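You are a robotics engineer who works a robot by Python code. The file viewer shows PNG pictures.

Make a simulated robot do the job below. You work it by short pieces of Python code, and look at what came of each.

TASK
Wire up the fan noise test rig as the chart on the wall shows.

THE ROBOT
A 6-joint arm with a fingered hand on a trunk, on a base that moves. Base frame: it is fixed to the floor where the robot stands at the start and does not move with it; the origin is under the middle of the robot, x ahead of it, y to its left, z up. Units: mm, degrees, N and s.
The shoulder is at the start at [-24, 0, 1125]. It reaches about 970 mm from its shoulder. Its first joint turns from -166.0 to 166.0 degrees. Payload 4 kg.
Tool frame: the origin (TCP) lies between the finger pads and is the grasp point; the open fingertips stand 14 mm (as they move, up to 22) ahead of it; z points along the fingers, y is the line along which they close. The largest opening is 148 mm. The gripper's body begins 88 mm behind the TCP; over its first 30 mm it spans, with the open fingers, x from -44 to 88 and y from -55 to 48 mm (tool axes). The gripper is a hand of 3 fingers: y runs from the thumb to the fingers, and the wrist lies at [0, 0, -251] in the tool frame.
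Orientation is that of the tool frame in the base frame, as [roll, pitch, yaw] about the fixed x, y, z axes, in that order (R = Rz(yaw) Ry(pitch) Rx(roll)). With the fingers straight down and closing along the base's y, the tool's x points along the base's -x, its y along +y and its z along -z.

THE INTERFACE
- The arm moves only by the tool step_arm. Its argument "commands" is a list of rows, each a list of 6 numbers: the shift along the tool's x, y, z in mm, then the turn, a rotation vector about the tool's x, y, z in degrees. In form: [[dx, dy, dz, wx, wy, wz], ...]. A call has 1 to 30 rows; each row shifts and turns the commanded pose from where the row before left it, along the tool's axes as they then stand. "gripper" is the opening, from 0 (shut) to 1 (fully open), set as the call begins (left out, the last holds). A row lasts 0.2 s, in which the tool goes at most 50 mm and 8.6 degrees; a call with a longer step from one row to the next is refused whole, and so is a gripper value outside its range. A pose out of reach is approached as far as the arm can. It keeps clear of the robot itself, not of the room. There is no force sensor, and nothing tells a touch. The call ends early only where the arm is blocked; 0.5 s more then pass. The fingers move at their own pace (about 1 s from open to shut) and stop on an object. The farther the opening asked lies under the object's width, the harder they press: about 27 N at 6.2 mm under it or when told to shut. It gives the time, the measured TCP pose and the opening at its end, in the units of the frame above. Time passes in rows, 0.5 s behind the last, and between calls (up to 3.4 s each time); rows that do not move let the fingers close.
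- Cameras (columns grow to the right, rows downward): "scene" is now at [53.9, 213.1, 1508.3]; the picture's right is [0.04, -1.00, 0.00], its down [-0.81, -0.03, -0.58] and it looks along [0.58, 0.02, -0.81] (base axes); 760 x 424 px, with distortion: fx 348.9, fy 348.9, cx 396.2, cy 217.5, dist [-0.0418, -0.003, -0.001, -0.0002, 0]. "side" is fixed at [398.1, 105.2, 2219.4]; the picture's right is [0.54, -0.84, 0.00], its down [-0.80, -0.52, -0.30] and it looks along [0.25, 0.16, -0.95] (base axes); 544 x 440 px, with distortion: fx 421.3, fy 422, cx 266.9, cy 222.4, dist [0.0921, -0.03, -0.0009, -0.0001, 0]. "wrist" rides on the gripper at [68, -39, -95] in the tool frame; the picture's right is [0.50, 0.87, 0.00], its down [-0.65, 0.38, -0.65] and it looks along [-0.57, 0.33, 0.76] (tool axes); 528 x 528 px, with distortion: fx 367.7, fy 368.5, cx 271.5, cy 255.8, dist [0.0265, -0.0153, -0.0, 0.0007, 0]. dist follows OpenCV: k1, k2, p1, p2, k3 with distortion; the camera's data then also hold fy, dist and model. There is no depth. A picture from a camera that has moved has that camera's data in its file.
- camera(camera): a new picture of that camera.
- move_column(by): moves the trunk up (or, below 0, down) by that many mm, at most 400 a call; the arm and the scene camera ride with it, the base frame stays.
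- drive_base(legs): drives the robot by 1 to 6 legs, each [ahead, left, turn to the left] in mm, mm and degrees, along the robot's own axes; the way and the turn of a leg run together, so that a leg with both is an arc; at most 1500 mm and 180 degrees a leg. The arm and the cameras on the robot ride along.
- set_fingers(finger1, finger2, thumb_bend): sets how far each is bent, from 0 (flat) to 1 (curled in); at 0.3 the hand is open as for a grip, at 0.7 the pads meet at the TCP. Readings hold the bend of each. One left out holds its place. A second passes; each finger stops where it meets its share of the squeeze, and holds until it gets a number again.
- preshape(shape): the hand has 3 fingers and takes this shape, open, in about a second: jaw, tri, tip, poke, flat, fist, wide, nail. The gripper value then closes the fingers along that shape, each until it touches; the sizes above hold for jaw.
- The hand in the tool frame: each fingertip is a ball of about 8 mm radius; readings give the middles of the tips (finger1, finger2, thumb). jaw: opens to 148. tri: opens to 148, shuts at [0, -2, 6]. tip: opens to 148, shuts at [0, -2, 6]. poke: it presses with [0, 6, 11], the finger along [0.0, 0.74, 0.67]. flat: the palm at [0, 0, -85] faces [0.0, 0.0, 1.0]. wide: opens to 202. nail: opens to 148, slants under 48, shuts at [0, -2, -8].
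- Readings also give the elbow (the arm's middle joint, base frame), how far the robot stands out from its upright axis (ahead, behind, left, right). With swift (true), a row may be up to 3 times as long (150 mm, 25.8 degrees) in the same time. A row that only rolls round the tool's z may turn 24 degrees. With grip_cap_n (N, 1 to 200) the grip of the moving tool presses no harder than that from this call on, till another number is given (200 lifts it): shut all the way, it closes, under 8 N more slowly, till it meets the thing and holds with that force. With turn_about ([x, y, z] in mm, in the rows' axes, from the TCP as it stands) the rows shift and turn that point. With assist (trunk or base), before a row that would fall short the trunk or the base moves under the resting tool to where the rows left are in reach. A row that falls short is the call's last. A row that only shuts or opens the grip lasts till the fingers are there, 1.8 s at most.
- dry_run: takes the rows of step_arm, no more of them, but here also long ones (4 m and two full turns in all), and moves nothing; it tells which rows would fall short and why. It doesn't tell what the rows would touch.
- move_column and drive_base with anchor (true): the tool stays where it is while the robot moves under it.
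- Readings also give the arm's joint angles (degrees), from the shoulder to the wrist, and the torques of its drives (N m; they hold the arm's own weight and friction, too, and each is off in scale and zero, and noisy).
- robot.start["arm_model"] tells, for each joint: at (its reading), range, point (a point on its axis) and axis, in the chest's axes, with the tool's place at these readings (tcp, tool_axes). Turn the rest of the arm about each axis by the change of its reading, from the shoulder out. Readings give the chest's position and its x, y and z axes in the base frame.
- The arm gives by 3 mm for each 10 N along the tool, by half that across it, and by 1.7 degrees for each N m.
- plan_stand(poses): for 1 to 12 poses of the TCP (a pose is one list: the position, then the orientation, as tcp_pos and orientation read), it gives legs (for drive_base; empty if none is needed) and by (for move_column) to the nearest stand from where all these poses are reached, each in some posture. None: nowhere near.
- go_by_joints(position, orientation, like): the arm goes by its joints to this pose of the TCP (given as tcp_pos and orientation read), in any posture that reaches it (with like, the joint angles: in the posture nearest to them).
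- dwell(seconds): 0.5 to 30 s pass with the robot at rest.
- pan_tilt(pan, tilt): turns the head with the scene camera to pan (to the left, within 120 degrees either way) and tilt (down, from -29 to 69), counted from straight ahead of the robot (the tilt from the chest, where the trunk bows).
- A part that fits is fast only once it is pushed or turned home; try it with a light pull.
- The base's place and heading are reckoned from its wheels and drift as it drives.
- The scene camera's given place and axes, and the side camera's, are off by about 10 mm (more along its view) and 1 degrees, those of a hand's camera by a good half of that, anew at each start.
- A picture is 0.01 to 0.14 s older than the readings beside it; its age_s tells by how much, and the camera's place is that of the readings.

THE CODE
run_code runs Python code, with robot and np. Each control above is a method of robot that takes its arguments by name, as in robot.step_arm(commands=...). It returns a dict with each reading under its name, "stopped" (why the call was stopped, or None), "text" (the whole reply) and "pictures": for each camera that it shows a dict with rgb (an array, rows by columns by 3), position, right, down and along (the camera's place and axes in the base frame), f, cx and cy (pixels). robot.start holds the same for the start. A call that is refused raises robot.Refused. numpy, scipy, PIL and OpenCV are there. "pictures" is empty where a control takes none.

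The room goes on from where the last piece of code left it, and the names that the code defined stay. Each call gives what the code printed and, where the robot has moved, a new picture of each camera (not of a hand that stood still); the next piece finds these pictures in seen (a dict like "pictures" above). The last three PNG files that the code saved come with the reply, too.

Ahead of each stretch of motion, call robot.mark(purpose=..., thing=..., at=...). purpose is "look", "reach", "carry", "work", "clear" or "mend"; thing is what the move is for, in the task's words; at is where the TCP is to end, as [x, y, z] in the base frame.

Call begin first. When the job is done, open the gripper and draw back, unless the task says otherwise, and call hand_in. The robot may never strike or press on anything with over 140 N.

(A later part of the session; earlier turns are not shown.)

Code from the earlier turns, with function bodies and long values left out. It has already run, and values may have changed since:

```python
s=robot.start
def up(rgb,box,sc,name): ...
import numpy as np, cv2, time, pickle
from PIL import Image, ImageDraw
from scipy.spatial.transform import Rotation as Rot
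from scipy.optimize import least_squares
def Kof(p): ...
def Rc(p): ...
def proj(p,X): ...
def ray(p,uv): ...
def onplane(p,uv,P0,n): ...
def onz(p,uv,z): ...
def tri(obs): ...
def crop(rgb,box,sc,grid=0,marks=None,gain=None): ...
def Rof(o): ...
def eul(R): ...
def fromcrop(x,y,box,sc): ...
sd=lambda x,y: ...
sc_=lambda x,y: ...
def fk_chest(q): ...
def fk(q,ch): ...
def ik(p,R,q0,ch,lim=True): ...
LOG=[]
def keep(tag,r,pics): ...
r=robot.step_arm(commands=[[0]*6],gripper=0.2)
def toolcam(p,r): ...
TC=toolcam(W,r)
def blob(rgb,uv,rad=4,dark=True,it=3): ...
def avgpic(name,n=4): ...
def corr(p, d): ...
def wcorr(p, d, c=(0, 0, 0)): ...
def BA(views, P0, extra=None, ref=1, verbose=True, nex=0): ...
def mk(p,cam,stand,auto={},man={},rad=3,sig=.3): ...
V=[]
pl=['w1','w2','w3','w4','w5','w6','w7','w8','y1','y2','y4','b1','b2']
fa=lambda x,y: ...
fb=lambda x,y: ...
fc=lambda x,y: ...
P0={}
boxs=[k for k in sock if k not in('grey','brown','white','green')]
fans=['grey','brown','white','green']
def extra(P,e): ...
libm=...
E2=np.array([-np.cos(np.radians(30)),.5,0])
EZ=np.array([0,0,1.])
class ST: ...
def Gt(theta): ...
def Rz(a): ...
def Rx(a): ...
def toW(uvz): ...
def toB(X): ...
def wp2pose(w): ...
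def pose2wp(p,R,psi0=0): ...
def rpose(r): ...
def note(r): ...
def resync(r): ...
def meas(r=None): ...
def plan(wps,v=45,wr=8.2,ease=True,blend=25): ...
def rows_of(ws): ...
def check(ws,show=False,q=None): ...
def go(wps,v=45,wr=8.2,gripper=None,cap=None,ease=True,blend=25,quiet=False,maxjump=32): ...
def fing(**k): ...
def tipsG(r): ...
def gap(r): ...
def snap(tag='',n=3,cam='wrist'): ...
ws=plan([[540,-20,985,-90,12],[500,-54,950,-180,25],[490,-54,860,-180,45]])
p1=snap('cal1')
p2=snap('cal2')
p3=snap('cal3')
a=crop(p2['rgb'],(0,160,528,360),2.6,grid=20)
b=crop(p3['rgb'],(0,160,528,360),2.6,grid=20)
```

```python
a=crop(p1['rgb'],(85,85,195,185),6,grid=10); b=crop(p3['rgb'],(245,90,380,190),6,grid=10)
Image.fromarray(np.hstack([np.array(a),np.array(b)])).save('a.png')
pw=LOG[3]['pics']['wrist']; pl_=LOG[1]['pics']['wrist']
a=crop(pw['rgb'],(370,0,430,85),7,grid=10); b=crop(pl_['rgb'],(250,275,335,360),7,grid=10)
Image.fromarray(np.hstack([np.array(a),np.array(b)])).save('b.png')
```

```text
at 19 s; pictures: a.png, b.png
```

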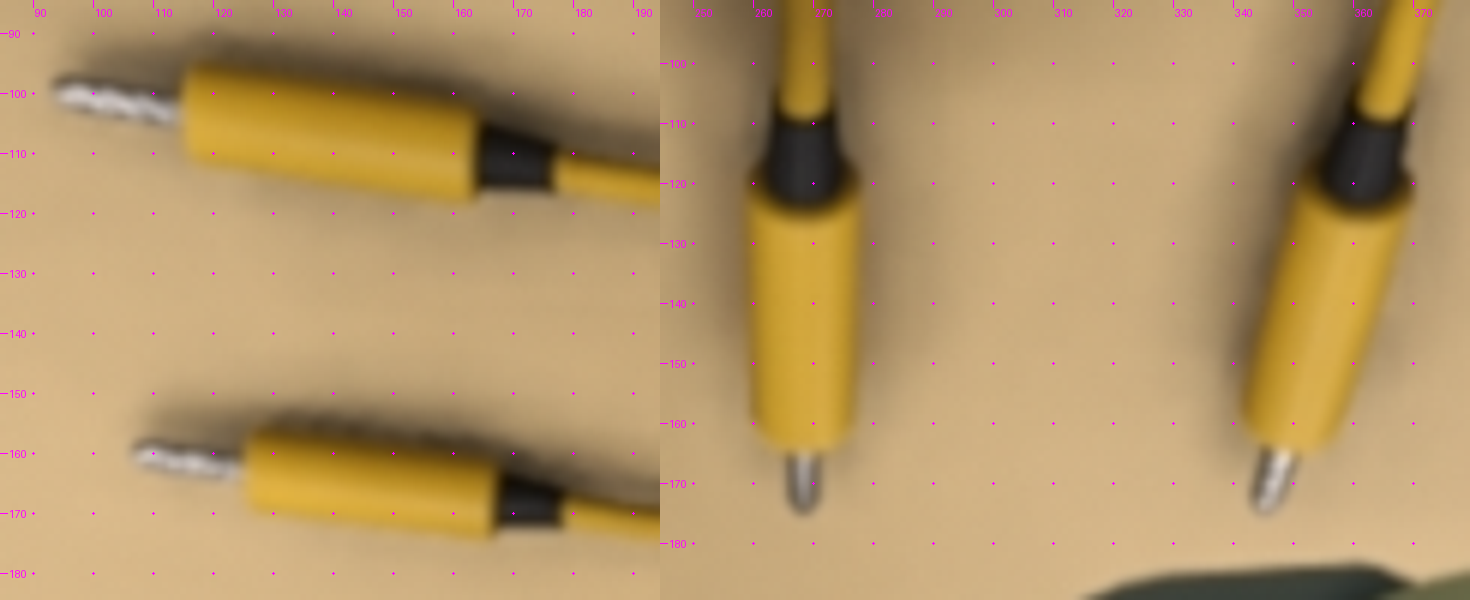

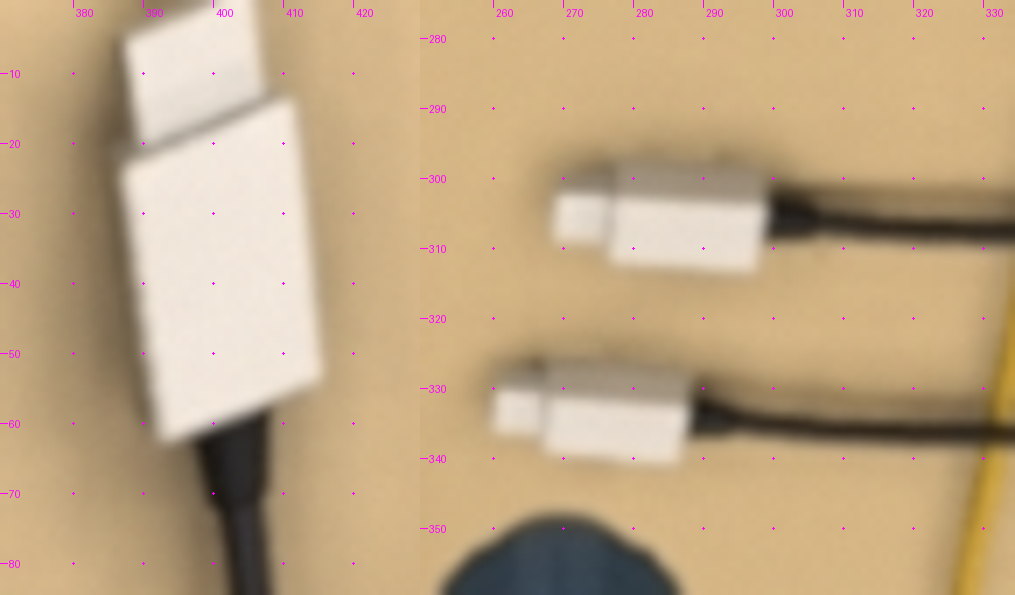

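```python
V[6]['obs']['w4']=V[6]['obs'].pop('w3')
for k in('c_usb','heat'): pass
V[1]['obs'].update({k:(np.array(v),.7) for k,v in dict(y1t=(369.3,121.3),y1b=(363,160.5),y2t=(330,121.5),y2b=(326.3,160.5)).items()})
V.append(mk(p1,'wrist',1,{},dict(y1t=(93.3,99.3),y1b=(176.8,112.5),y2t=(106.8,159.8),y2b=(178.3,170),y1=(139.5,106.3),y2=(146.5,165))))
V.append(mk(p3,'wrist',1,{},dict(y1t=(268.5,173.3),y1b=(268.8,106.5),y2t=(345.2,173.3),y2b=(365.7,106.7))))
for k in set(sum([list(v['obs']) for v in V],[])):
    o=[(v['p'],v['obs'][k][0]) for v in V if k in v['obs']]
    if len(o)>1: P0[k]=tri(o)[0]
pl2=pl+['y1t','y1b','y2t','y2b']
def extra(P,e):
    a=np.radians(30.2+e[0]); u=np.array([np.cos(a),np.sin(a),0])
    return np.r_[[(P[k]@u-865-e[1])/.3 for k in boxs if k in P],[(P[k][2]-876-e[2])/.3 for k in boxs if k in P],[(P[k]@u-865-e[3])/.3 for k in fans if k in P],[(P[k][2]-997-e[4])/.3 for k in fans if k in P],[(P[k][2]-842-e[5])/(1.5 if k in pl else .4) for k in pl2 if k in P]]
B=BA(V,P0,extra,nex=6); print(B['ex'])
for k in ('y1','y1t','y1b','y2','y2t','y2b','mic','m_mic','c_heat','grey'): print(k,toB(B['P'][k]),B['SD'][k])
zc=842+B['ex'][5]
q=B['pics'][8]
X=toB(onz(q,[(93.3,99.3),(114.7,103),(164.3,110),(176.8,112.5)],zc)); print(X,np.linalg.norm(np.diff(X,axis=0),axis=1))
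q=B['pics'][9]; X=toB(onz(q,[(259.2,130),(277.6,130),(265.5,168),(271.5,168),(264.3,100),(273,100)],zc)); print(np.linalg.norm(X[::2]-X[1::2],axis=1))
q=B['pics'][6]; X=toB(onz(q,[(386.5,23.3),(411.5,13.3),(415.7,53.7),(392.3,63),(386.5,23.3)],zc+4)); print(np.linalg.norm(np.diff(X,axis=0),axis=1))
print('table edge',toB(onz(B['pics'][9],[(140,206.3),(280,206.3),(420,206)],zc-5)))
```

```text
wrist [ 0.85 -3.54 -9.92 -0.33  0.15  0.4 ] +- [0.71 2.39 2.06 0.15 0.23 0.25]
scene [ 9.11 -5.82  3.19  0.38 -0.26  0.13] +- [2.18 3.15 3.26 0.22 0.24 0.28]
side [-9.55 -2.97 -3.76 -0.03  0.01  0.1 ] +- [7.82 9.06 6.6  0.39 0.34 0.34]
stands [0] [ 0.52 -0.65  0.07]
0 scene 45 rms 0.29 worst hubB [ 0.54 -0.72] pose [ 0.16  0.19 -0.69  0.05  0.   -0.02]
1 wrist 36 rms 0.43 worst w5 [-0.72 -0.88] pose [ 0.07  0.07  0.26 -0.    0.03 -0.03]
2 side 23 rms 0.33 worst b1 [0.14 0.6 ] pose [-0. -0. -0. -0.  0.  0.]
3 scene 19 rms 0.11 worst pbl [0.11 0.24] pose [ 0.5   0.1  -0.36 -0.02  0.   -0.03]
4 scene 24 rms 0.37 worst w5 [-0.91 -0.19] pose [-0.74 -0.32  1.4   0.01 -0.02  0.11]
5 scene 20 rms 0.13 worst w5 [0.29 0.16] pose [ 0.35 -0.16 -0.18 -0.02 -0.   -0.05]
6 wrist 8 rms 0.25 worst w4 [-0.19 -0.49] pose [-0.06 -0.08 -0.04  0.01 -0.01 -0.05]
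7 wrist 14 rms 0.56 worst w6 [-0.72  0.91] pose [-0.05  0.04 -0.21 -0.04 -0.02  0.08]
8 wrist 6 rms 0.31 worst y2b [-0.35 -0.29] pose [-0.04 -0.24 -0.02  0.04 -0.01  0.01]
9 wrist 4 rms 0.26 worst y1t [0.01 0.33] pose [ 0.11  0.11 -0.08 -0.02  0.02  0.01]
[ 0.06 -8.03 20.53 27.85 -8.36 21.68]
y1 [473.13 -54.47 864.29] [0.78 0.77 3.12]
y1t [446.02 -54.74 863.56] [0.87 0.81 3.06]
y1b [495.06 -55.05 863.81] [0.71 0.66 3.05]
y2 [ 472.82 -100.34  864.02] [0.89 0.91 3.11]
y2t [ 445.53 -100.5   863.54] [0.96 1.02 3.06]
y2b [ 494.45 -101.18  863.77] [0.8  0.91 3.05]
mic [860.1  341.75 896.54] [2.89 2.53 3.31]
m_mic [859.24 246.47 896.54] [2.54 2.15 3.31]
c_heat [ 852.28 -517.27  896.55] [3.1  3.48 3.31]
grey [ 891.5  -150.98  988.63] [2.26 2.31 3.32]
[[446.   -54.74 863.68]
 [458.25 -55.06 863.68]
 [487.64 -54.72 863.68]
 [495.21 -55.14 863.68]] [12.25 29.39  7.58]
[9.4  3.49 4.05]
[13.72 21.45 13.66 21.73]
table edge [[ 405.96   34.64  858.68]
 [ 405.05  -62.65  858.68]
 [ 404.09 -160.84  858.68]]
at 19 s; pictures: none, as the robot has not moved
```

```python
fing(finger2=1.0)
go([[490,-54.7,895,-180,45]]); p4=snap('cal4')
crop(seen['scene']['rgb'],(380,170,520,360),5).save('a.png')
crop(avgpic('scene')['rgb'],(360,170,520,360),5).save('a.png')
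```

```text
bend [0.6, 0.98, 0.61] tips [-12.87  23.71   5.3  -19.25  -0.55 -43.9  -10.8  -18.71   2.8 ] gap 26.5 
t 21.8 5 rows; at [ 490.   -54.7  895.  -180.    45.     0. ] err [ 0.88  1.57  0.79 -0.   -0.01  0.25] q [7.1, 17.3, 0.0, 95.0, -4.8, 99.8, 112.5]
at 22 s; pictures: scene, wrist, side, a.png
```

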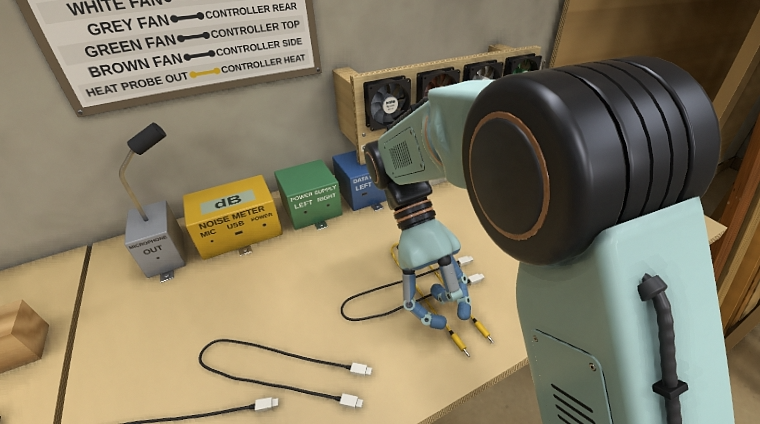

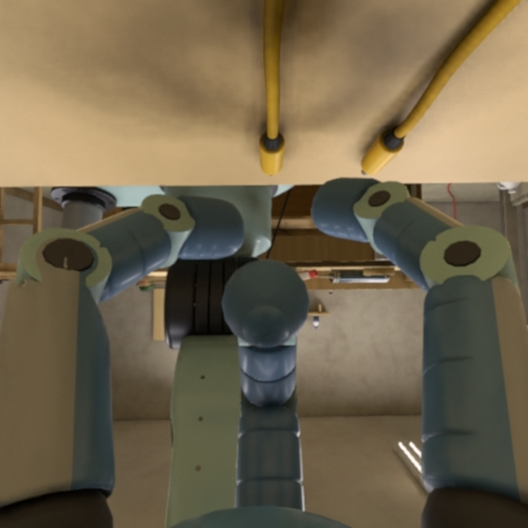

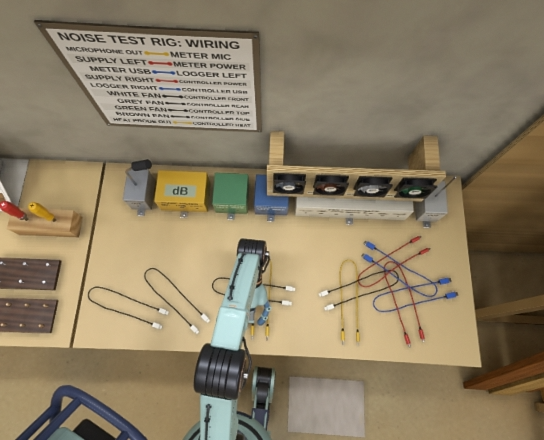

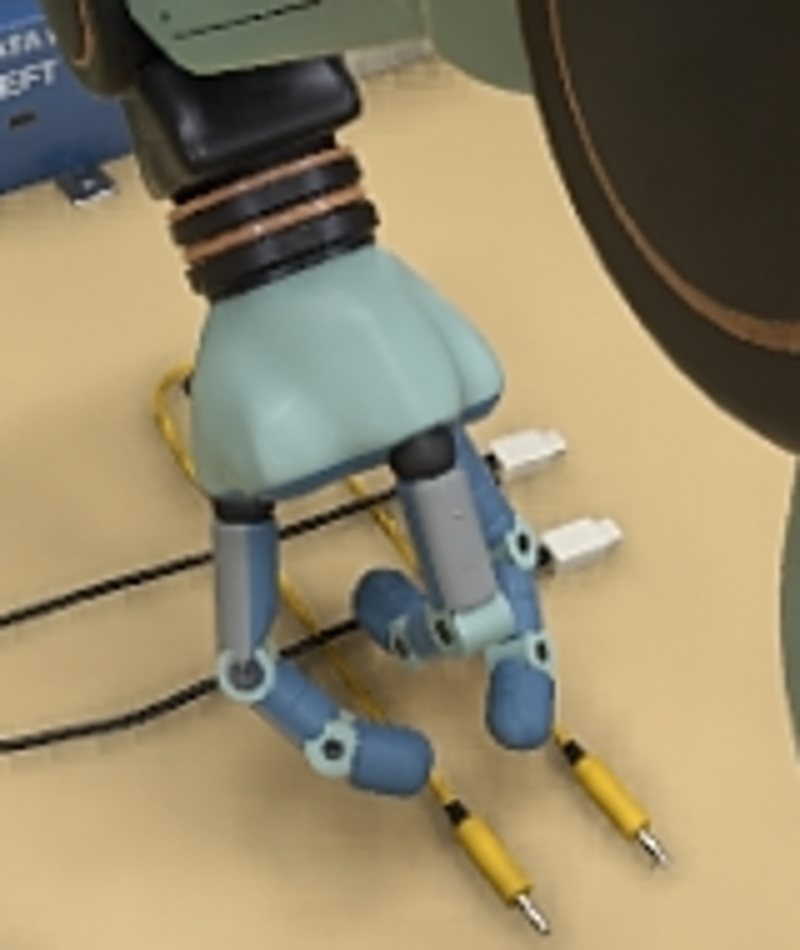

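```python
print(tipsG(ST.r),ST.r['bend'])
a=crop(p3['rgb'],(130,110,420,270),4.5,grid=10); b=crop(p4['rgb'],(130,110,420,270),4.5,grid=10)
Image.fromarray(np.vstack([np.array(a),np.array(b)])).save('a.png')
```

```text
[[-12.87  23.71   5.3 ]
 [-20.61   0.7  -45.1 ]
 [ -9.23 -16.38  -0.9 ]] [0.6, 1.0, 0.61]
at 22 s; pictures: a.png
```

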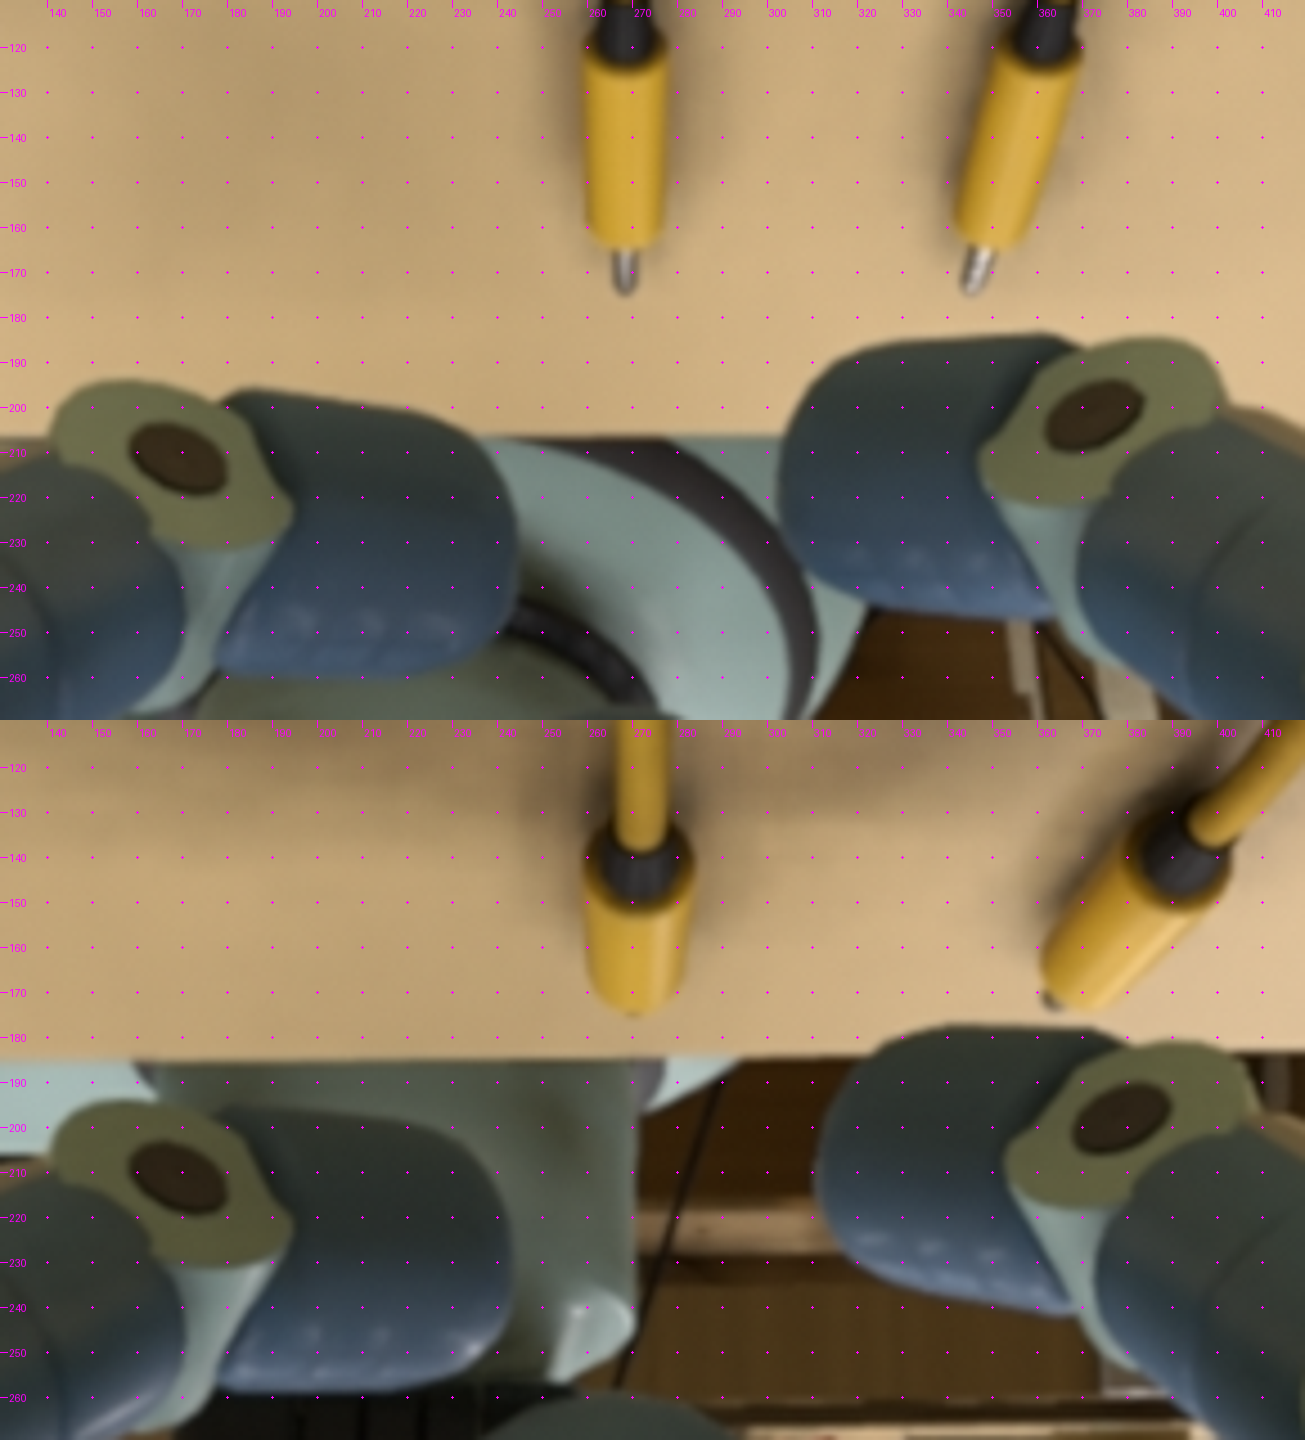

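```python
def add(v,d,sig=.6): v['obs'].update({k:(np.array(u,float),sig) for k,u in d.items()})
add(V[8],dict(y1r=(164.3,110),y2r=(167.3,168.2))); add(V[9],dict(y1r=(268.5,119.5),y2r=(360.3,119.7)))
V.append(mk(p4,'wrist',1,{},dict(y1b=(272,133),y1r=(271.6,141.3),y2b=(399,132.5),y2r=(391.5,140.5),y2t=(363.8,170))))
def initP():
    for k in set(sum([list(v['obs']) for v in V],[])):
        o=[(v['p'],v['obs'][k][0]) for v in V if k in v['obs']]
        if len(o)>1 and k not in P0: P0[k]=tri(o)[0]
initP(); pl2+=['y1r','y2r']
B=BA(V,P0,extra,nex=6); print(B['ex'])
for k in ('y1t','y1r','y1b','y2t','y2r','y2b','mic','m_mic','c_heat','grey'): print(k,toB(B['P'][k]),B['SD'][k])
zc=842+B['ex'][5]
print('table edge',toB(onz(B['pics'][9],[(280,206.3)],zc-4.7)),toB(onz(B['pics'][10],[(280,184.6)],zc-4.7)))
TC=dict(TC); TC['position']=np.array([67.9,-39.,-95.3])
for d in (np.zeros(6),B['mount']['wrist']):
    print(proj(corr(TC,d),ST.r['fingertips']), proj(corr(TC,d),LOG[3]['r']['fingertips']),proj(corr(TC,d),s['fingertips']))
```

```text
wrist [ 0.94 -4.98 -8.97 -0.3   0.09  0.49] +- [0.64 1.7  1.47 0.14 0.21 0.23]
scene [ 8.41 -4.63  3.81  0.36 -0.19  0.2 ] +- [2.   2.74 2.89 0.22 0.23 0.26]
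side [-9.34 -2.72 -4.09 -0.05  0.03  0.2 ] +- [7.81 9.04 6.12 0.39 0.34 0.32]
stands [0] [ 0.02 -1.03  0.07]
0 scene 45 rms 0.29 worst hubB [ 0.54 -0.72] pose [ 0.13  0.15 -0.72  0.06 -0.   -0.01]
1 wrist 36 rms 0.43 worst w5 [-0.72 -0.87] pose [ 0.07  0.11  0.22 -0.02  0.03 -0.03]
2 side 23 rms 0.33 worst b1 [0.15 0.61] pose [-0. -0. -0. -0.  0.  0.]
3 scene 19 rms 0.11 worst pbl [0.12 0.24] pose [ 0.51  0.04 -0.23 -0.02  0.   -0.03]
4 scene 24 rms 0.37 worst w5 [-0.92 -0.22] pose [-0.87 -0.33  1.71  0.01 -0.04  0.12]
5 scene 20 rms 0.13 worst w5 [0.29 0.18] pose [ 0.48 -0.03 -0.5  -0.03  0.03 -0.07]
6 wrist 8 rms 0.25 worst w4 [-0.21 -0.46] pose [-0.02 -0.07  0.06  0.01  0.   -0.05]
7 wrist 14 rms 0.56 worst w6 [-0.72  0.88] pose [-0.05 -0.01 -0.18 -0.04 -0.02  0.08]
8 wrist 8 rms 0.32 worst y1r [-0.33  0.22] pose [-0.2  -0.32 -0.02  0.06 -0.03  0.01]
9 wrist 6 rms 0.38 worst y2r [ 0.56 -0.12] pose [ 0.14 -0.1  -0.23  0.01  0.03  0.  ]
10 wrist 5 rms 0.42 worst y2t [-0.09  0.74] pose [ 0.08  0.28  0.06 -0.05  0.    0.01]
[ -0.05  -7.81  18.04  28.19 -10.69  19.13]
y1t [445.42 -54.7  860.96] [0.78 0.73 1.79]
y1r [486.94 -54.85 861.23] [0.67 0.55 1.76]
y1b [494.66 -55.03 861.18] [0.66 0.53 1.76]
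y2t [ 444.82 -100.74  860.64] [0.84 0.89 1.79]
y2r [ 486.31 -100.78  861.34] [0.75 0.81 1.76]
y2b [ 493.94 -101.25  861.28] [0.75 0.78 1.76]
mic [860.98 341.76 894.06] [2.64 2.46 2.04]
m_mic [859.94 246.29 894.06] [2.32 2.12 2.04]
c_heat [ 851.51 -518.93  894.06] [3.04 3.05 2.04]
grey [ 891.56 -152.03  986.3 ] [2.15 2.15 2.13]
table edge [[405.02 -62.56 856.43]] [[404.33 -60.16 856.43]]
[[343.76 205.06]
 [273.62 308.43]
 [218.65 225.9 ]] [[339.72 229.52]
 [271.36 310.91]
 [199.9  233.64]] [[529.09 114.55]
 [270.81 367.17]
 [  7.35 117.75]]
[[335.12 220.53]
 [269.35 322.59]
 [218.99 241.17]] [[330.98 244.59]
 [268.93 318.41]
 [201.8  249.51]] [[503.24 139.06]
 [269.46 369.48]
 [ 23.83 145.86]]
at 22 s; pictures: none, as the robot has not moved
```

```python
libf=r'''
from scipy.ndimage import map_coordinates, gaussian_filter
DIM={'y':dict(kind='r',L=29.4,R=4.7,Lp=12.2,r=1.75,Lb=7.7,rb=3.3,rb2=2.7),
     'r':dict(kind='r',L=26,R=5.5,Lp=9.5,r=2.75,Lb=7.7,rb=3.3,rb2=2.7),
     'w':dict(kind='f',L=21.6,W=13.7,H=8,Lp=8,Wp=10,Hp=5,Lb=7.7,rb=3.3,rb2=2.7),
     'b':dict(kind='f',L=26,W=16,H=8,Lp=10,Wp=12,Hp=4.5,Lb=7.7,rb=3.3,rb2=2.7)}
def prims(D):
    # x forward, origin = centre of the body's front face
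    if D['kind']=='r': P=[('c',-D['L'],0,D['R'],D['R']),('c',0,D['Lp'],D['r'],D['r'])]
    else: P=[('b',-D['L'],0,D['W']/2,D['H']/2),('b',0,D['Lp'],D['Wp']/2,D['Hp']/2)]
    return P+[('c',-D['L']-D['Lb'],-D['L'],D['rb2'],D['rb']),('c',-D['L']-D['Lb']-12,-D['L']-D['Lb'],2.,2.)]
def inside(P,X,m):
    o=np.zeros(X.shape[:-1],bool)
    for k,x0,x1,a,b in P:
        t=(X[...,0]-x0)/(x1-x0); ix=(X[...,0]>x0+m)&(X[...,0]<x1-m)
        o|=ix&((np.hypot(X[...,1],X[...,2])<a+(b-a)*t-m) if k=='c' else ((abs(X[...,1])<a-m)&(abs(X[...,2])<b-m)))
    return o
def samples(D,c):
    P=prims(D);X=[];T=[];I=[]
    for j,(k,x0,x1,a,b) in enumerate(P[:3]):
        if k=='c':
            for x,rr,on in((x0,a,j!=1),(x1,b,True)):
                if not on: continue
                n=int(rr*7); ph=np.arange(n)*2*np.pi/n
                X+=list(np.c_[np.full(n,x),rr*np.cos(ph),rr*np.sin(ph)]);T+=list(np.c_[np.zeros(n),-np.sin(ph),np.cos(ph)]);I+=[j]*n
            d=np.hypot(c[1],c[2]);p0=np.arctan2(c[2],c[1]);n=max(4,int((x1-x0)/1.5))
            for t in (np.arange(n)+.5)/n:
                rr=a+(b-a)*t; al=np.arccos(np.clip(a/max(d,1e-6),0,1))
                for sg in(1,-1): X.append([x0+(x1-x0)*t,rr*np.cos(p0+sg*al),rr*np.sin(p0+sg*al)]);T.append([1,0,0]);I.append(j)
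        else:
            n=int((x1-x0)/1.5)
            for sy in(1,-1):
                for sz in(1,-1):
                    for t in (np.arange(n)+.5)/n: X.append([x0+(x1-x0)*t,sy*a,sz*b]);T.append([1,0,0]);I.append(j)
            for x in((x0,x1) if j==0 else (x1,)):
                for sg in(1,-1):
                    for t in np.linspace(-.85,.85,int(a*2)): X.append([x,t*a,sg*b]);T.append([0,1,0]);I.append(j)
                    for t in np.linspace(-.7,.7,int(b*1.5)): X.append([x,sg*a,t*b]);T.append([0,0,1]);I.append(j)
    return np.array(X,float),np.array(T,float),np.array(I)
def visible(D,X,c):
    d=c-X;d/=np.linalg.norm(d,axis=1)[:,None]; ts=np.r_[np.arange(.2,5,.2),np.arange(5,60,.7)]
    return ~inside(prims(D),X[:,None]+d[:,None]*ts[None,:,None],.04).any(1)
def Rp(y): return Rot.from_euler('ZYX',[y[3],-y[4],y[5]],degrees=True).as_matrix()   # yaw, pitch(nose up), roll
def benchcam(p,mount=None):
    q=corr(p,ST.mount if mount is None else mount); q['position']=toB(q['position'])
    for k in('right','down','along'): q[k]=q[k]@Rz(ST.ang)
    return q
def feat(rgb):
    lab=cv2.cvtColor(rgb.astype(np.float32)/255,cv2.COLOR_RGB2Lab); lab[...,0]*=.7; return lab
def fingermask(rgb):
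    f=rgb.astype(float); sm=f.sum(2)+1; b=f[...,2]/sm; g=f[...,1]/sm; r_=f[...,0]/sm
    m=(g>r_+.012)&(b<.50)&(sm>70)
    m=cv2.morphologyEx(m.astype(np.uint8),cv2.MORPH_OPEN,np.ones((7,7),np.uint8)); return cv2.dilate(m,np.ones((3,3),np.uint8))>0
def edgeobs(q,D,y,k,parts=(0,1,2),mask=None):
    R=Rp(y);c=R.T@(q['position']-y[:3]);X,T,I=samples(D,c);ok=visible(D,X,c)&np.isin(I,parts)
    uv=proj(q,X@R.T+y[:3]);t=proj(q,(X+.1*T)@R.T+y[:3])-uv; tl=np.linalg.norm(t,axis=1); n=np.c_[-t[:,1],t[:,0]]/(tl[:,None]+1e-9)
    H,W_=q['rgb'].shape[:2]; ok&=(uv>3).all(1)&(uv[:,0]<W_-3)&(uv[:,1]<H-3)
    if mask is not None: ok&=~mask[np.clip(uv[:,1].astype(int),0,H-1),np.clip(uv[:,0].astype(int),0,W_-1)]
    if 'lab' not in q: q['lab']=feat(q['rgb'])
    ss=np.arange(-k-1,k+1.01,.25); pp=uv[:,None]+n[:,None]*ss[None,:,None]; tt=np.c_[n[:,1],-n[:,0]]
    v=sum(np.stack([map_coordinates(q['lab'][...,j],[pp[...,1]+e*tt[:,1:2],pp[...,0]+e*tt[:,0:1]],order=1,mode='nearest') for j in range(3)],-1) for e in(-.7,0,.7))/3
    g=np.linalg.norm(v[:,8:]-v[:,:-8],axis=2)/2; s2=ss[4:-4]
    j=(g*np.exp(-.5*(s2/(k*1.0))**2)).argmax(1); ii=np.arange(len(j))
    for _ in range(6):
        jm=np.clip(j-1,0,len(s2)-1);jp=np.clip(j+1,0,len(s2)-1); j=np.where(g[ii,jp]>g[ii,j],jp,np.where(g[ii,jm]>g[ii,j],jm,j))
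    ok&=(j>0)&(j<len(s2)-1); w=np.clip(g[ii,j]/4,0,1)*np.sqrt(np.clip(tl/tl.max(),0,1))
    return dict(idx=np.where(ok)[0],tgt=(uv+n*s2[j][:,None])[ok],n=n[ok],w=w[ok],X=X[ok],c=c,N=len(X),I=I[ok])
def fitplug(qs,typ,y0,sig,ks=(6,4,3,2,1.5),parts=(0,1,2),mask=False,free=(),verbose=True):
    qs=qs if isinstance(qs,list) else [qs]; D=dict(DIM[typ]); y0=np.array(y0,float);y=y0.copy();sig=np.array(sig,float)
    ms=[fingermask(q['rgb']) if mask else None for q in qs]
    for k in ks:
        O=[edgeobs(q,D,y,k,parts,m) for q,m in zip(qs,ms)]; d0=np.array([D[f] for f in free])
        def f(x):
            R=Rp(x);res=[]
            for q,o in zip(qs,O):
                X=o['X']
                if free:
                    X=X.copy();D2={**D,**dict(zip(free,x[6:]))}
                    for j,(pa,pb) in enumerate(zip(prims(D)[:3],prims(D2)[:3])):
                        m=o['I']==j;t=(X[m,0]-pa[1])/(pa[2]-pa[1]);X[m,0]=pb[1]+t*(pb[2]-pb[1])
                        if pa[0]=='c': X[m,1:]*=((pb[3]+t*(pb[4]-pb[3]))/(pa[3]+t*(pa[4]-pa[3])))[:,None]
                        else: X[m,1]*=pb[3]/pa[3];X[m,2]*=pb[4]/pa[4]
                res.append(((proj(q,X@R.T+x[:3])-o['tgt'])*o['n']).sum(1)*o['w']/.6)
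            return np.r_[np.concatenate(res),2*(x[:6]-y0)/sig,(x[6:]-d0)/2]
        r=least_squares(f,np.r_[y,d0],loss='cauchy' if k<3.5 else 'soft_l1',f_scale=1.5 if k<3.5 else 2); y=r.x[:6]; D.update(zip(free,r.x[6:]))
    if verbose:
        try: sd_=2*np.sqrt(np.diag(np.linalg.inv(r.jac.T@r.jac)))
        except: sd_=0
        print('fit',typ,y,'+-',sd_[:6],'n',[len(o['X']) for o in O],'med %.2f'%np.median(abs(r.fun)*.6),{f:round(float(D[f]),2) for f in free} or '')
    if free: fitplug.D=D
    return y
def plugdots(q,typ,y):
    D=DIM[typ];R=Rp(y);c=R.T@(q['position']-y[:3]);X,T,I=samples(D,c);return proj(q,X[visible(D,X,c)]@R.T+y[:3])
def overlay(q,typ,y,half=45,sc=6,marks=None,grid=10,ctr=None,gain=None):
    uv=plugdots(q,typ,y);c=np.round(uv.mean(0) if ctr is None else ctr).astype(int); hx,hy=(half,half) if np.isscalar(half) else half
    box=(c[0]-hx,c[1]-hy,c[0]+hx,c[1]+hy); im=crop(q['rgb'],box,sc,grid,marks,gain);d=ImageDraw.Draw(im)
    for u,v in uv:
        X=(u-box[0]+.5)*sc;Y=(v-box[1]+.5)*sc;d.ellipse([X-1,Y-1,X+1,Y+1],fill=(0,255,255))
    return im
def hsave(ims,name='a.png'):
    h=max(i.height for i in ims);o=Image.new('RGB',(sum(i.width for i in ims),h));x=0
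    for i in ims:o.paste(i,(x,0));x+=i.width
    o.save(name)
'''
open('libf.py','w').write(libf); exec(libf)
ST.mount=B['mount']['wrist'].copy()
qs=[benchcam(B['pics'][i],np.zeros(6)) for i in (8,9,10)]
y=fitplug(qs,'y',[457.6,-54.7,861.1,180,0,0],[5,5,5,10,2,.01],free=('L','R','Lp','r','Lb','rb','rb2'),ks=(3,2,2,1.5))
DIM['y'].update(fitplug.D)
hsave([overlay(q,'y',y,45,5) for q in qs])
for p in (p1,p3,p4): fitplug(benchcam(p),'y',y,[5,5,5,10,.3,.01],ks=(3,2,1.5))
```

```text
fit y [459.29 -54.75 861.77 179.78   0.52  -0.  ] +- [0.22 0.11 0.19 0.28 0.49 0.01] n [112, 114, 100] med 0.23 {'L': 28.29, 'R': 4.62, 'Lp': 12.67, 'r': 0.95, 'Lb': 7.4, 'rb': 3.48, 'rb2': 1.94}
fit y [459.7  -55.16 862.28 179.78   0.52  -0.  ] +- [0.43 1.09 1.64 0.58 0.3  0.01] n [111] med 0.22 
fit y [458.4  -54.57 861.3  179.75   0.55  -0.  ] +- [1.52 0.16 1.46 0.44 0.3  0.01] n [115] med 0.22 
fit y [460.26 -54.47 861.6  179.47   0.43  -0.  ] +- [2.03 0.18 0.67 0.42 0.33 0.01] n [99] med 0.23
at 22 s; pictures: a.png
```

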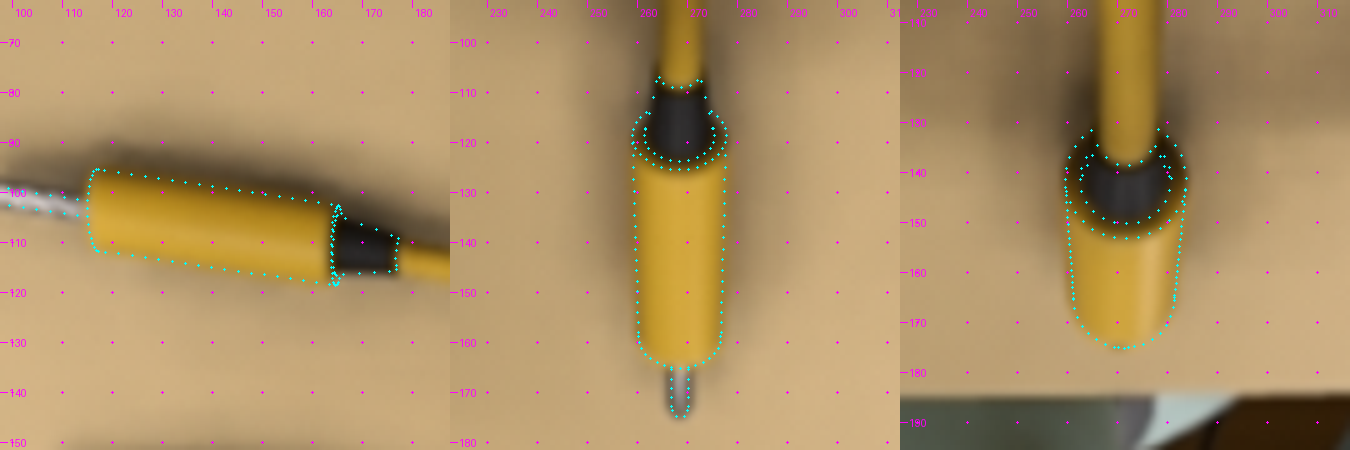

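```python
DIM['y'].update(r=1.6,rb2=2.1)
libm2=r'''
def Gt(theta):
    l=ST.l; e=E2-(E2@l)*l; e/=np.linalg.norm(e); z=np.cross(l,e); z*=np.sign(z[2])
    t=np.radians(theta); f=np.cos(t)*e+np.sin(t)*z; up=np.sin(t)*e-np.cos(t)*z
    return np.array([f,np.cross(up,f),up]).T
L0=np.array([.5,np.cos(np.radians(30)),0])
def setgrasp(c,l):
    # c,l given in (e2,left,z) hand axes
    M=np.array([E2,L0,EZ]).T; ST.c=M@np.array(c,float); l=M@np.array(l,float); ST.l=l/np.linalg.norm(l)
    ST.w=pose2wp(ST.p,ST.R,ST.w[3])
def tipsG(r):
    T=np.array(r['fingertips']); return np.c_[T@E2,T@L0,T[:,2]]
def tipsB(r=None):
    r=r or ST.r; return toB(np.array(r['fingertips'])@ST.R.T+ST.p)
'''
print(Gt(0)[:,1])
open('libm2.py','w').write(libm2); exec(libm2); ST.l=L0
robot.mark(purpose="reach",thing="yellow cable's first plug",at=toW([478,-54.7,868]).tolist())
r=fing(finger1=0.65)
setgrasp([-8.3,-0.5,0.8],[0.8,30,4.2]); print(ST.w)
go([[476,-54.7,876,-180,33]]); print(tipsG(ST.r),ST.r['bend']); print(tipsB())
p5=snap('pre1'); q=benchcam(p5); y=fitplug(q,'y',y,[3,3,.5,5,.3,.01],mask=True)
hsave([overlay(q,'y',y,(110,70),6,marks=proj(q,tipsB()))])
```

```text
[0.5  0.87 0.  ]
bend [0.65, 1.0, 0.61] tips [ -8.31  16.     6.3  -20.61   0.7  -45.1   -9.71 -15.41  -1.3 ] gap 16.3 
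[ 495.3   -54.2   899.88 -186.72   45.16   -4.55]
t 23.9 4 rows; at [ 476.   -54.7  876.  -180.    33.     0. ] err [ 0.51  0.23  0.08  0.17 -0.36  0.07] q [3.9, 7.9, 0.0, 109.3, -10.1, 82.3, 115.1]
[[ -8.31  16.     6.3 ]
 [-20.61   0.7  -45.1 ]
 [ -9.71 -15.41  -1.3 ]] [0.65, 1.0, 0.61]
[[474.67 -71.8  873.1 ]
 [511.06 -49.2  907.63]
 [476.85 -39.61 875.46]]
fit y [457.65 -55.47 862.28 179.64   0.37  -0.  ] +- [1.9  0.25 0.74 0.39 0.45 0.01] n [102] med 0.28
at 24 s; pictures: scene, wrist, side, a.png
```

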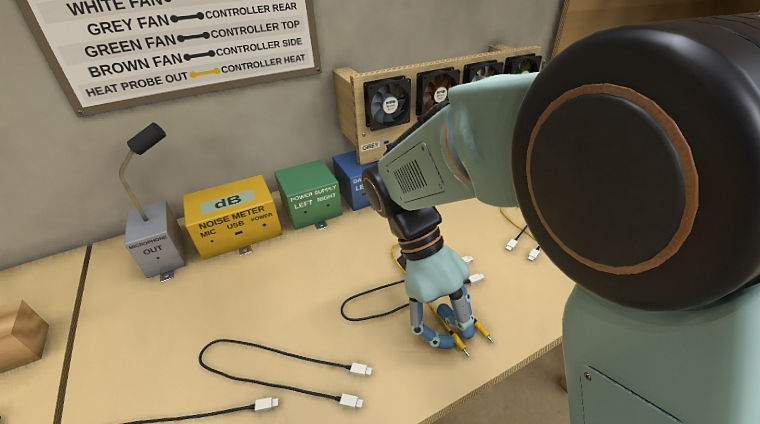

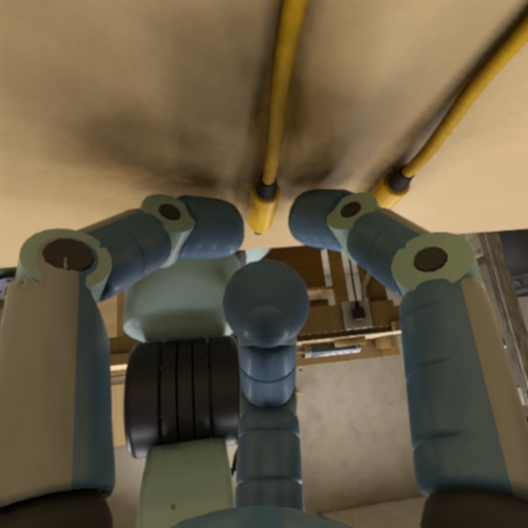

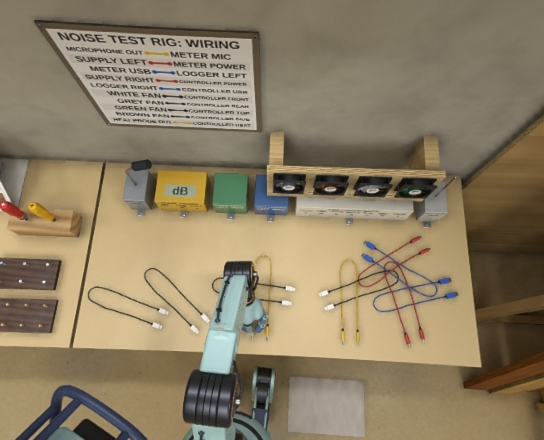

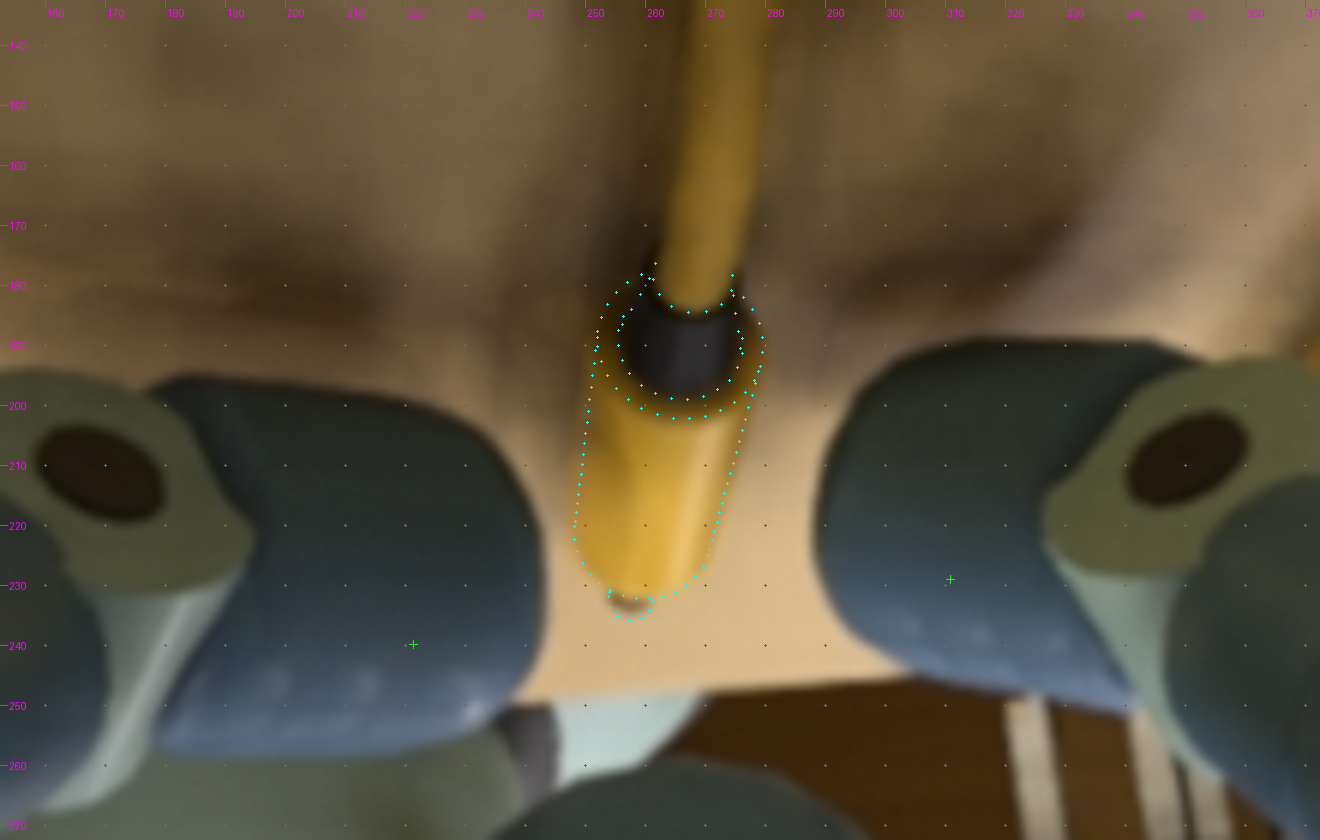

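```python
setgrasp([-9,0.3,2.5],[1.4,31,7.0]); print(ST.w)
tq0=ST.r['joint torques']
go([[476.5,-55.6,868,-180,33]],v=10); print(tipsG(ST.r),ST.r['bend'],tq0,ST.r['joint torques'])
p6=snap('pre2'); q=benchcam(p6); y=fitplug(q,'y',y,[3,3,.5,5,.3,.01],mask=True)
def camerr(p): return (toB(p['position'])-toB(ST.p+ST.R@np.array([67.9,-39.,-95.3])))
print(camerr(p6))
hsave([overlay(q,'y',y,(110,60),6,marks=proj(q,tipsB()),gain=.7)])
```

```text
[ 475.75  -55.71  874.29 -183.44   32.7    -3.43]
t 24.8 2 rows; at [ 476.5  -55.6  868.  -180.    33.     0. ] err [ 2.37  1.21  1.11  0.03 -0.72  0.12] q [1.0, 8.2, 0.0, 110.3, -13.8, 81.1, 117.8]
[[ -7.47  15.05   6.4 ]
 [-20.61   0.7  -45.1 ]
 [ -9.71 -15.41  -1.3 ]] [0.66, 1.0, 0.61] [0.4, -13.64, 0.78, -6.34, -0.03, 0.31, -0.06] [0.53, -13.8, 0.81, -5.13, 0.28, 0.01, -0.06]
fit y [459.66 -55.12 862.29 179.35   0.3   -0.  ] +- [1.18 0.26 0.41 0.41 0.3  0.01] n [100] med 0.32 
[2.34 0.84 1.3 ]
at 25 s; pictures: scene, wrist, side, a.png
```

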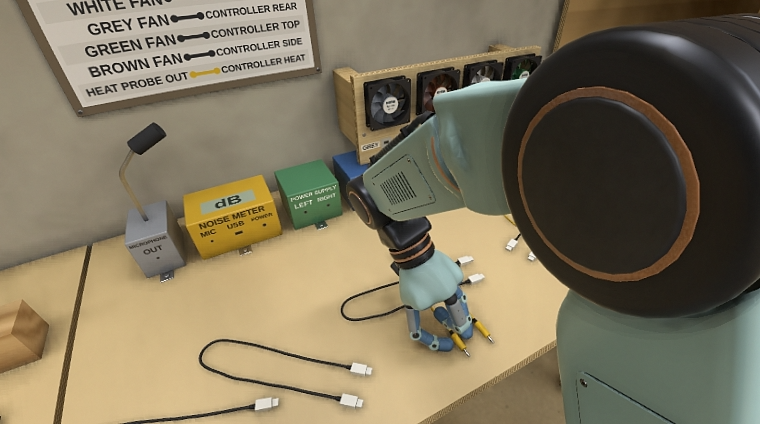

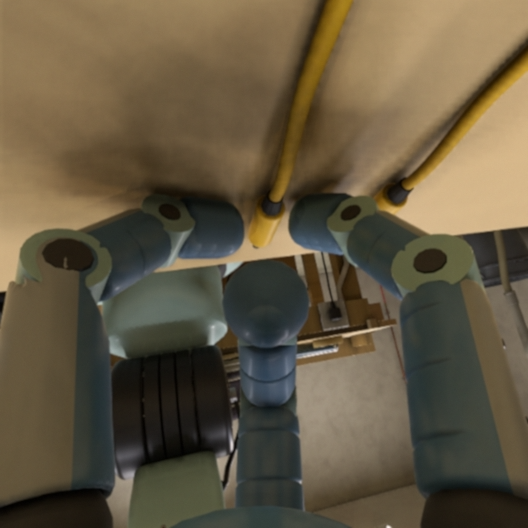

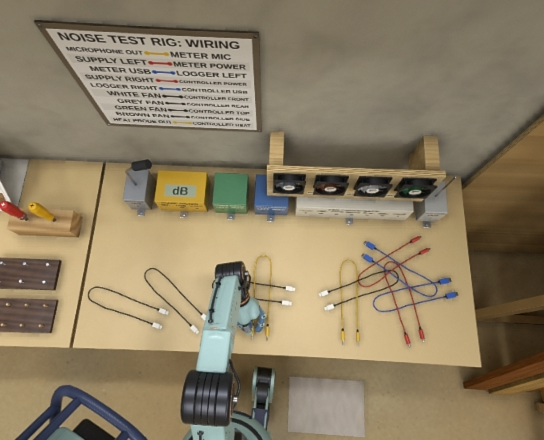

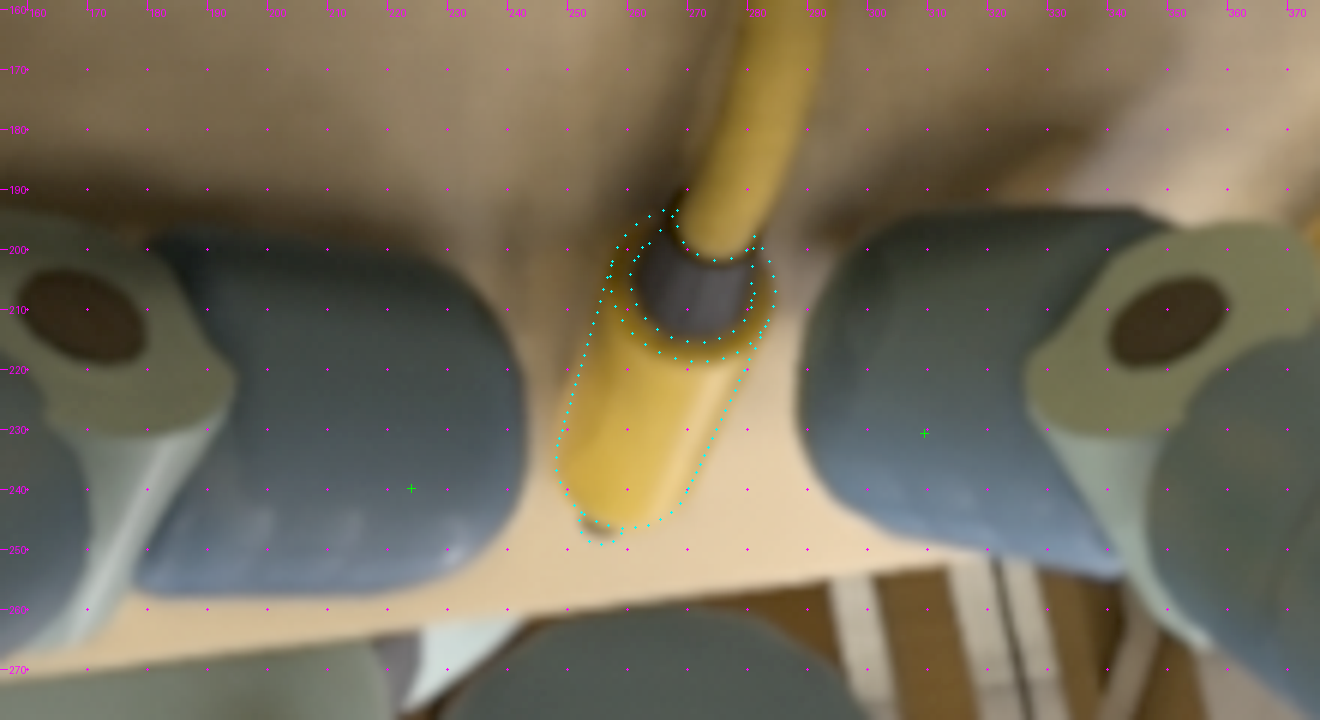

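```python
go([[476,-55.8,866,-180,33]],v=10); print(tipsG(ST.r).ravel(),ST.r['joint torques'])
p7=snap('pre3'); print(camerr(p7))
r=fing(finger1=0.78,thumb_bend=0.72)
p8=snap('grip1'); print(camerr(p8),r['joint torques'])
ims=[]
for p in (p7,p8):
    q=benchcam(p); y=fitplug(q,'y',y,[3,3,3,8,5,.01],mask=True); ims.append(overlay(q,'y',y,(60,50),6,gain=.7,ctr=(265,225)))
hsave(ims)
```

```text
t 25.5 1 rows; at [ 476.   -55.8  866.  -180.    33.     0. ] err [ 0.99 -0.04  3.63 -0.07 -0.9   0.21] q [1.0, 8.1, 0.0, 110.5, -14.0, 81.0, 117.8]
[ -7.97  14.19   6.5  -20.61   0.7  -45.1   -9.71 -15.41  -1.3 ] [-0.45, -11.79, 0.76, -3.88, 0.62, -0.48, -0.09]
[2.29 0.9  3.5 ]
bend [0.7, 1.0, 0.79] tips [  7.04  15.8    2.8  -20.61   0.7  -45.1    0.79   1.16   1.1 ] gap 0.0 
[ 1.23 -0.68  1.1 ] [0.18, -14.31, 0.81, -6.04, -0.04, 0.47, -0.06]
fit y [462.56 -53.73 863.1  179.75  -0.38  -0.  ] +- [2.65 0.49 0.83 0.49 0.68 0.01] n [95] med 0.31 
fit y [462.49 -52.42 863.43 175.79   0.7   -0.  ] +- [2.76 0.5  0.99 1.15 1.01 0.01] n [54] med 0.09
at 27 s; pictures: scene, wrist, side, a.png
```

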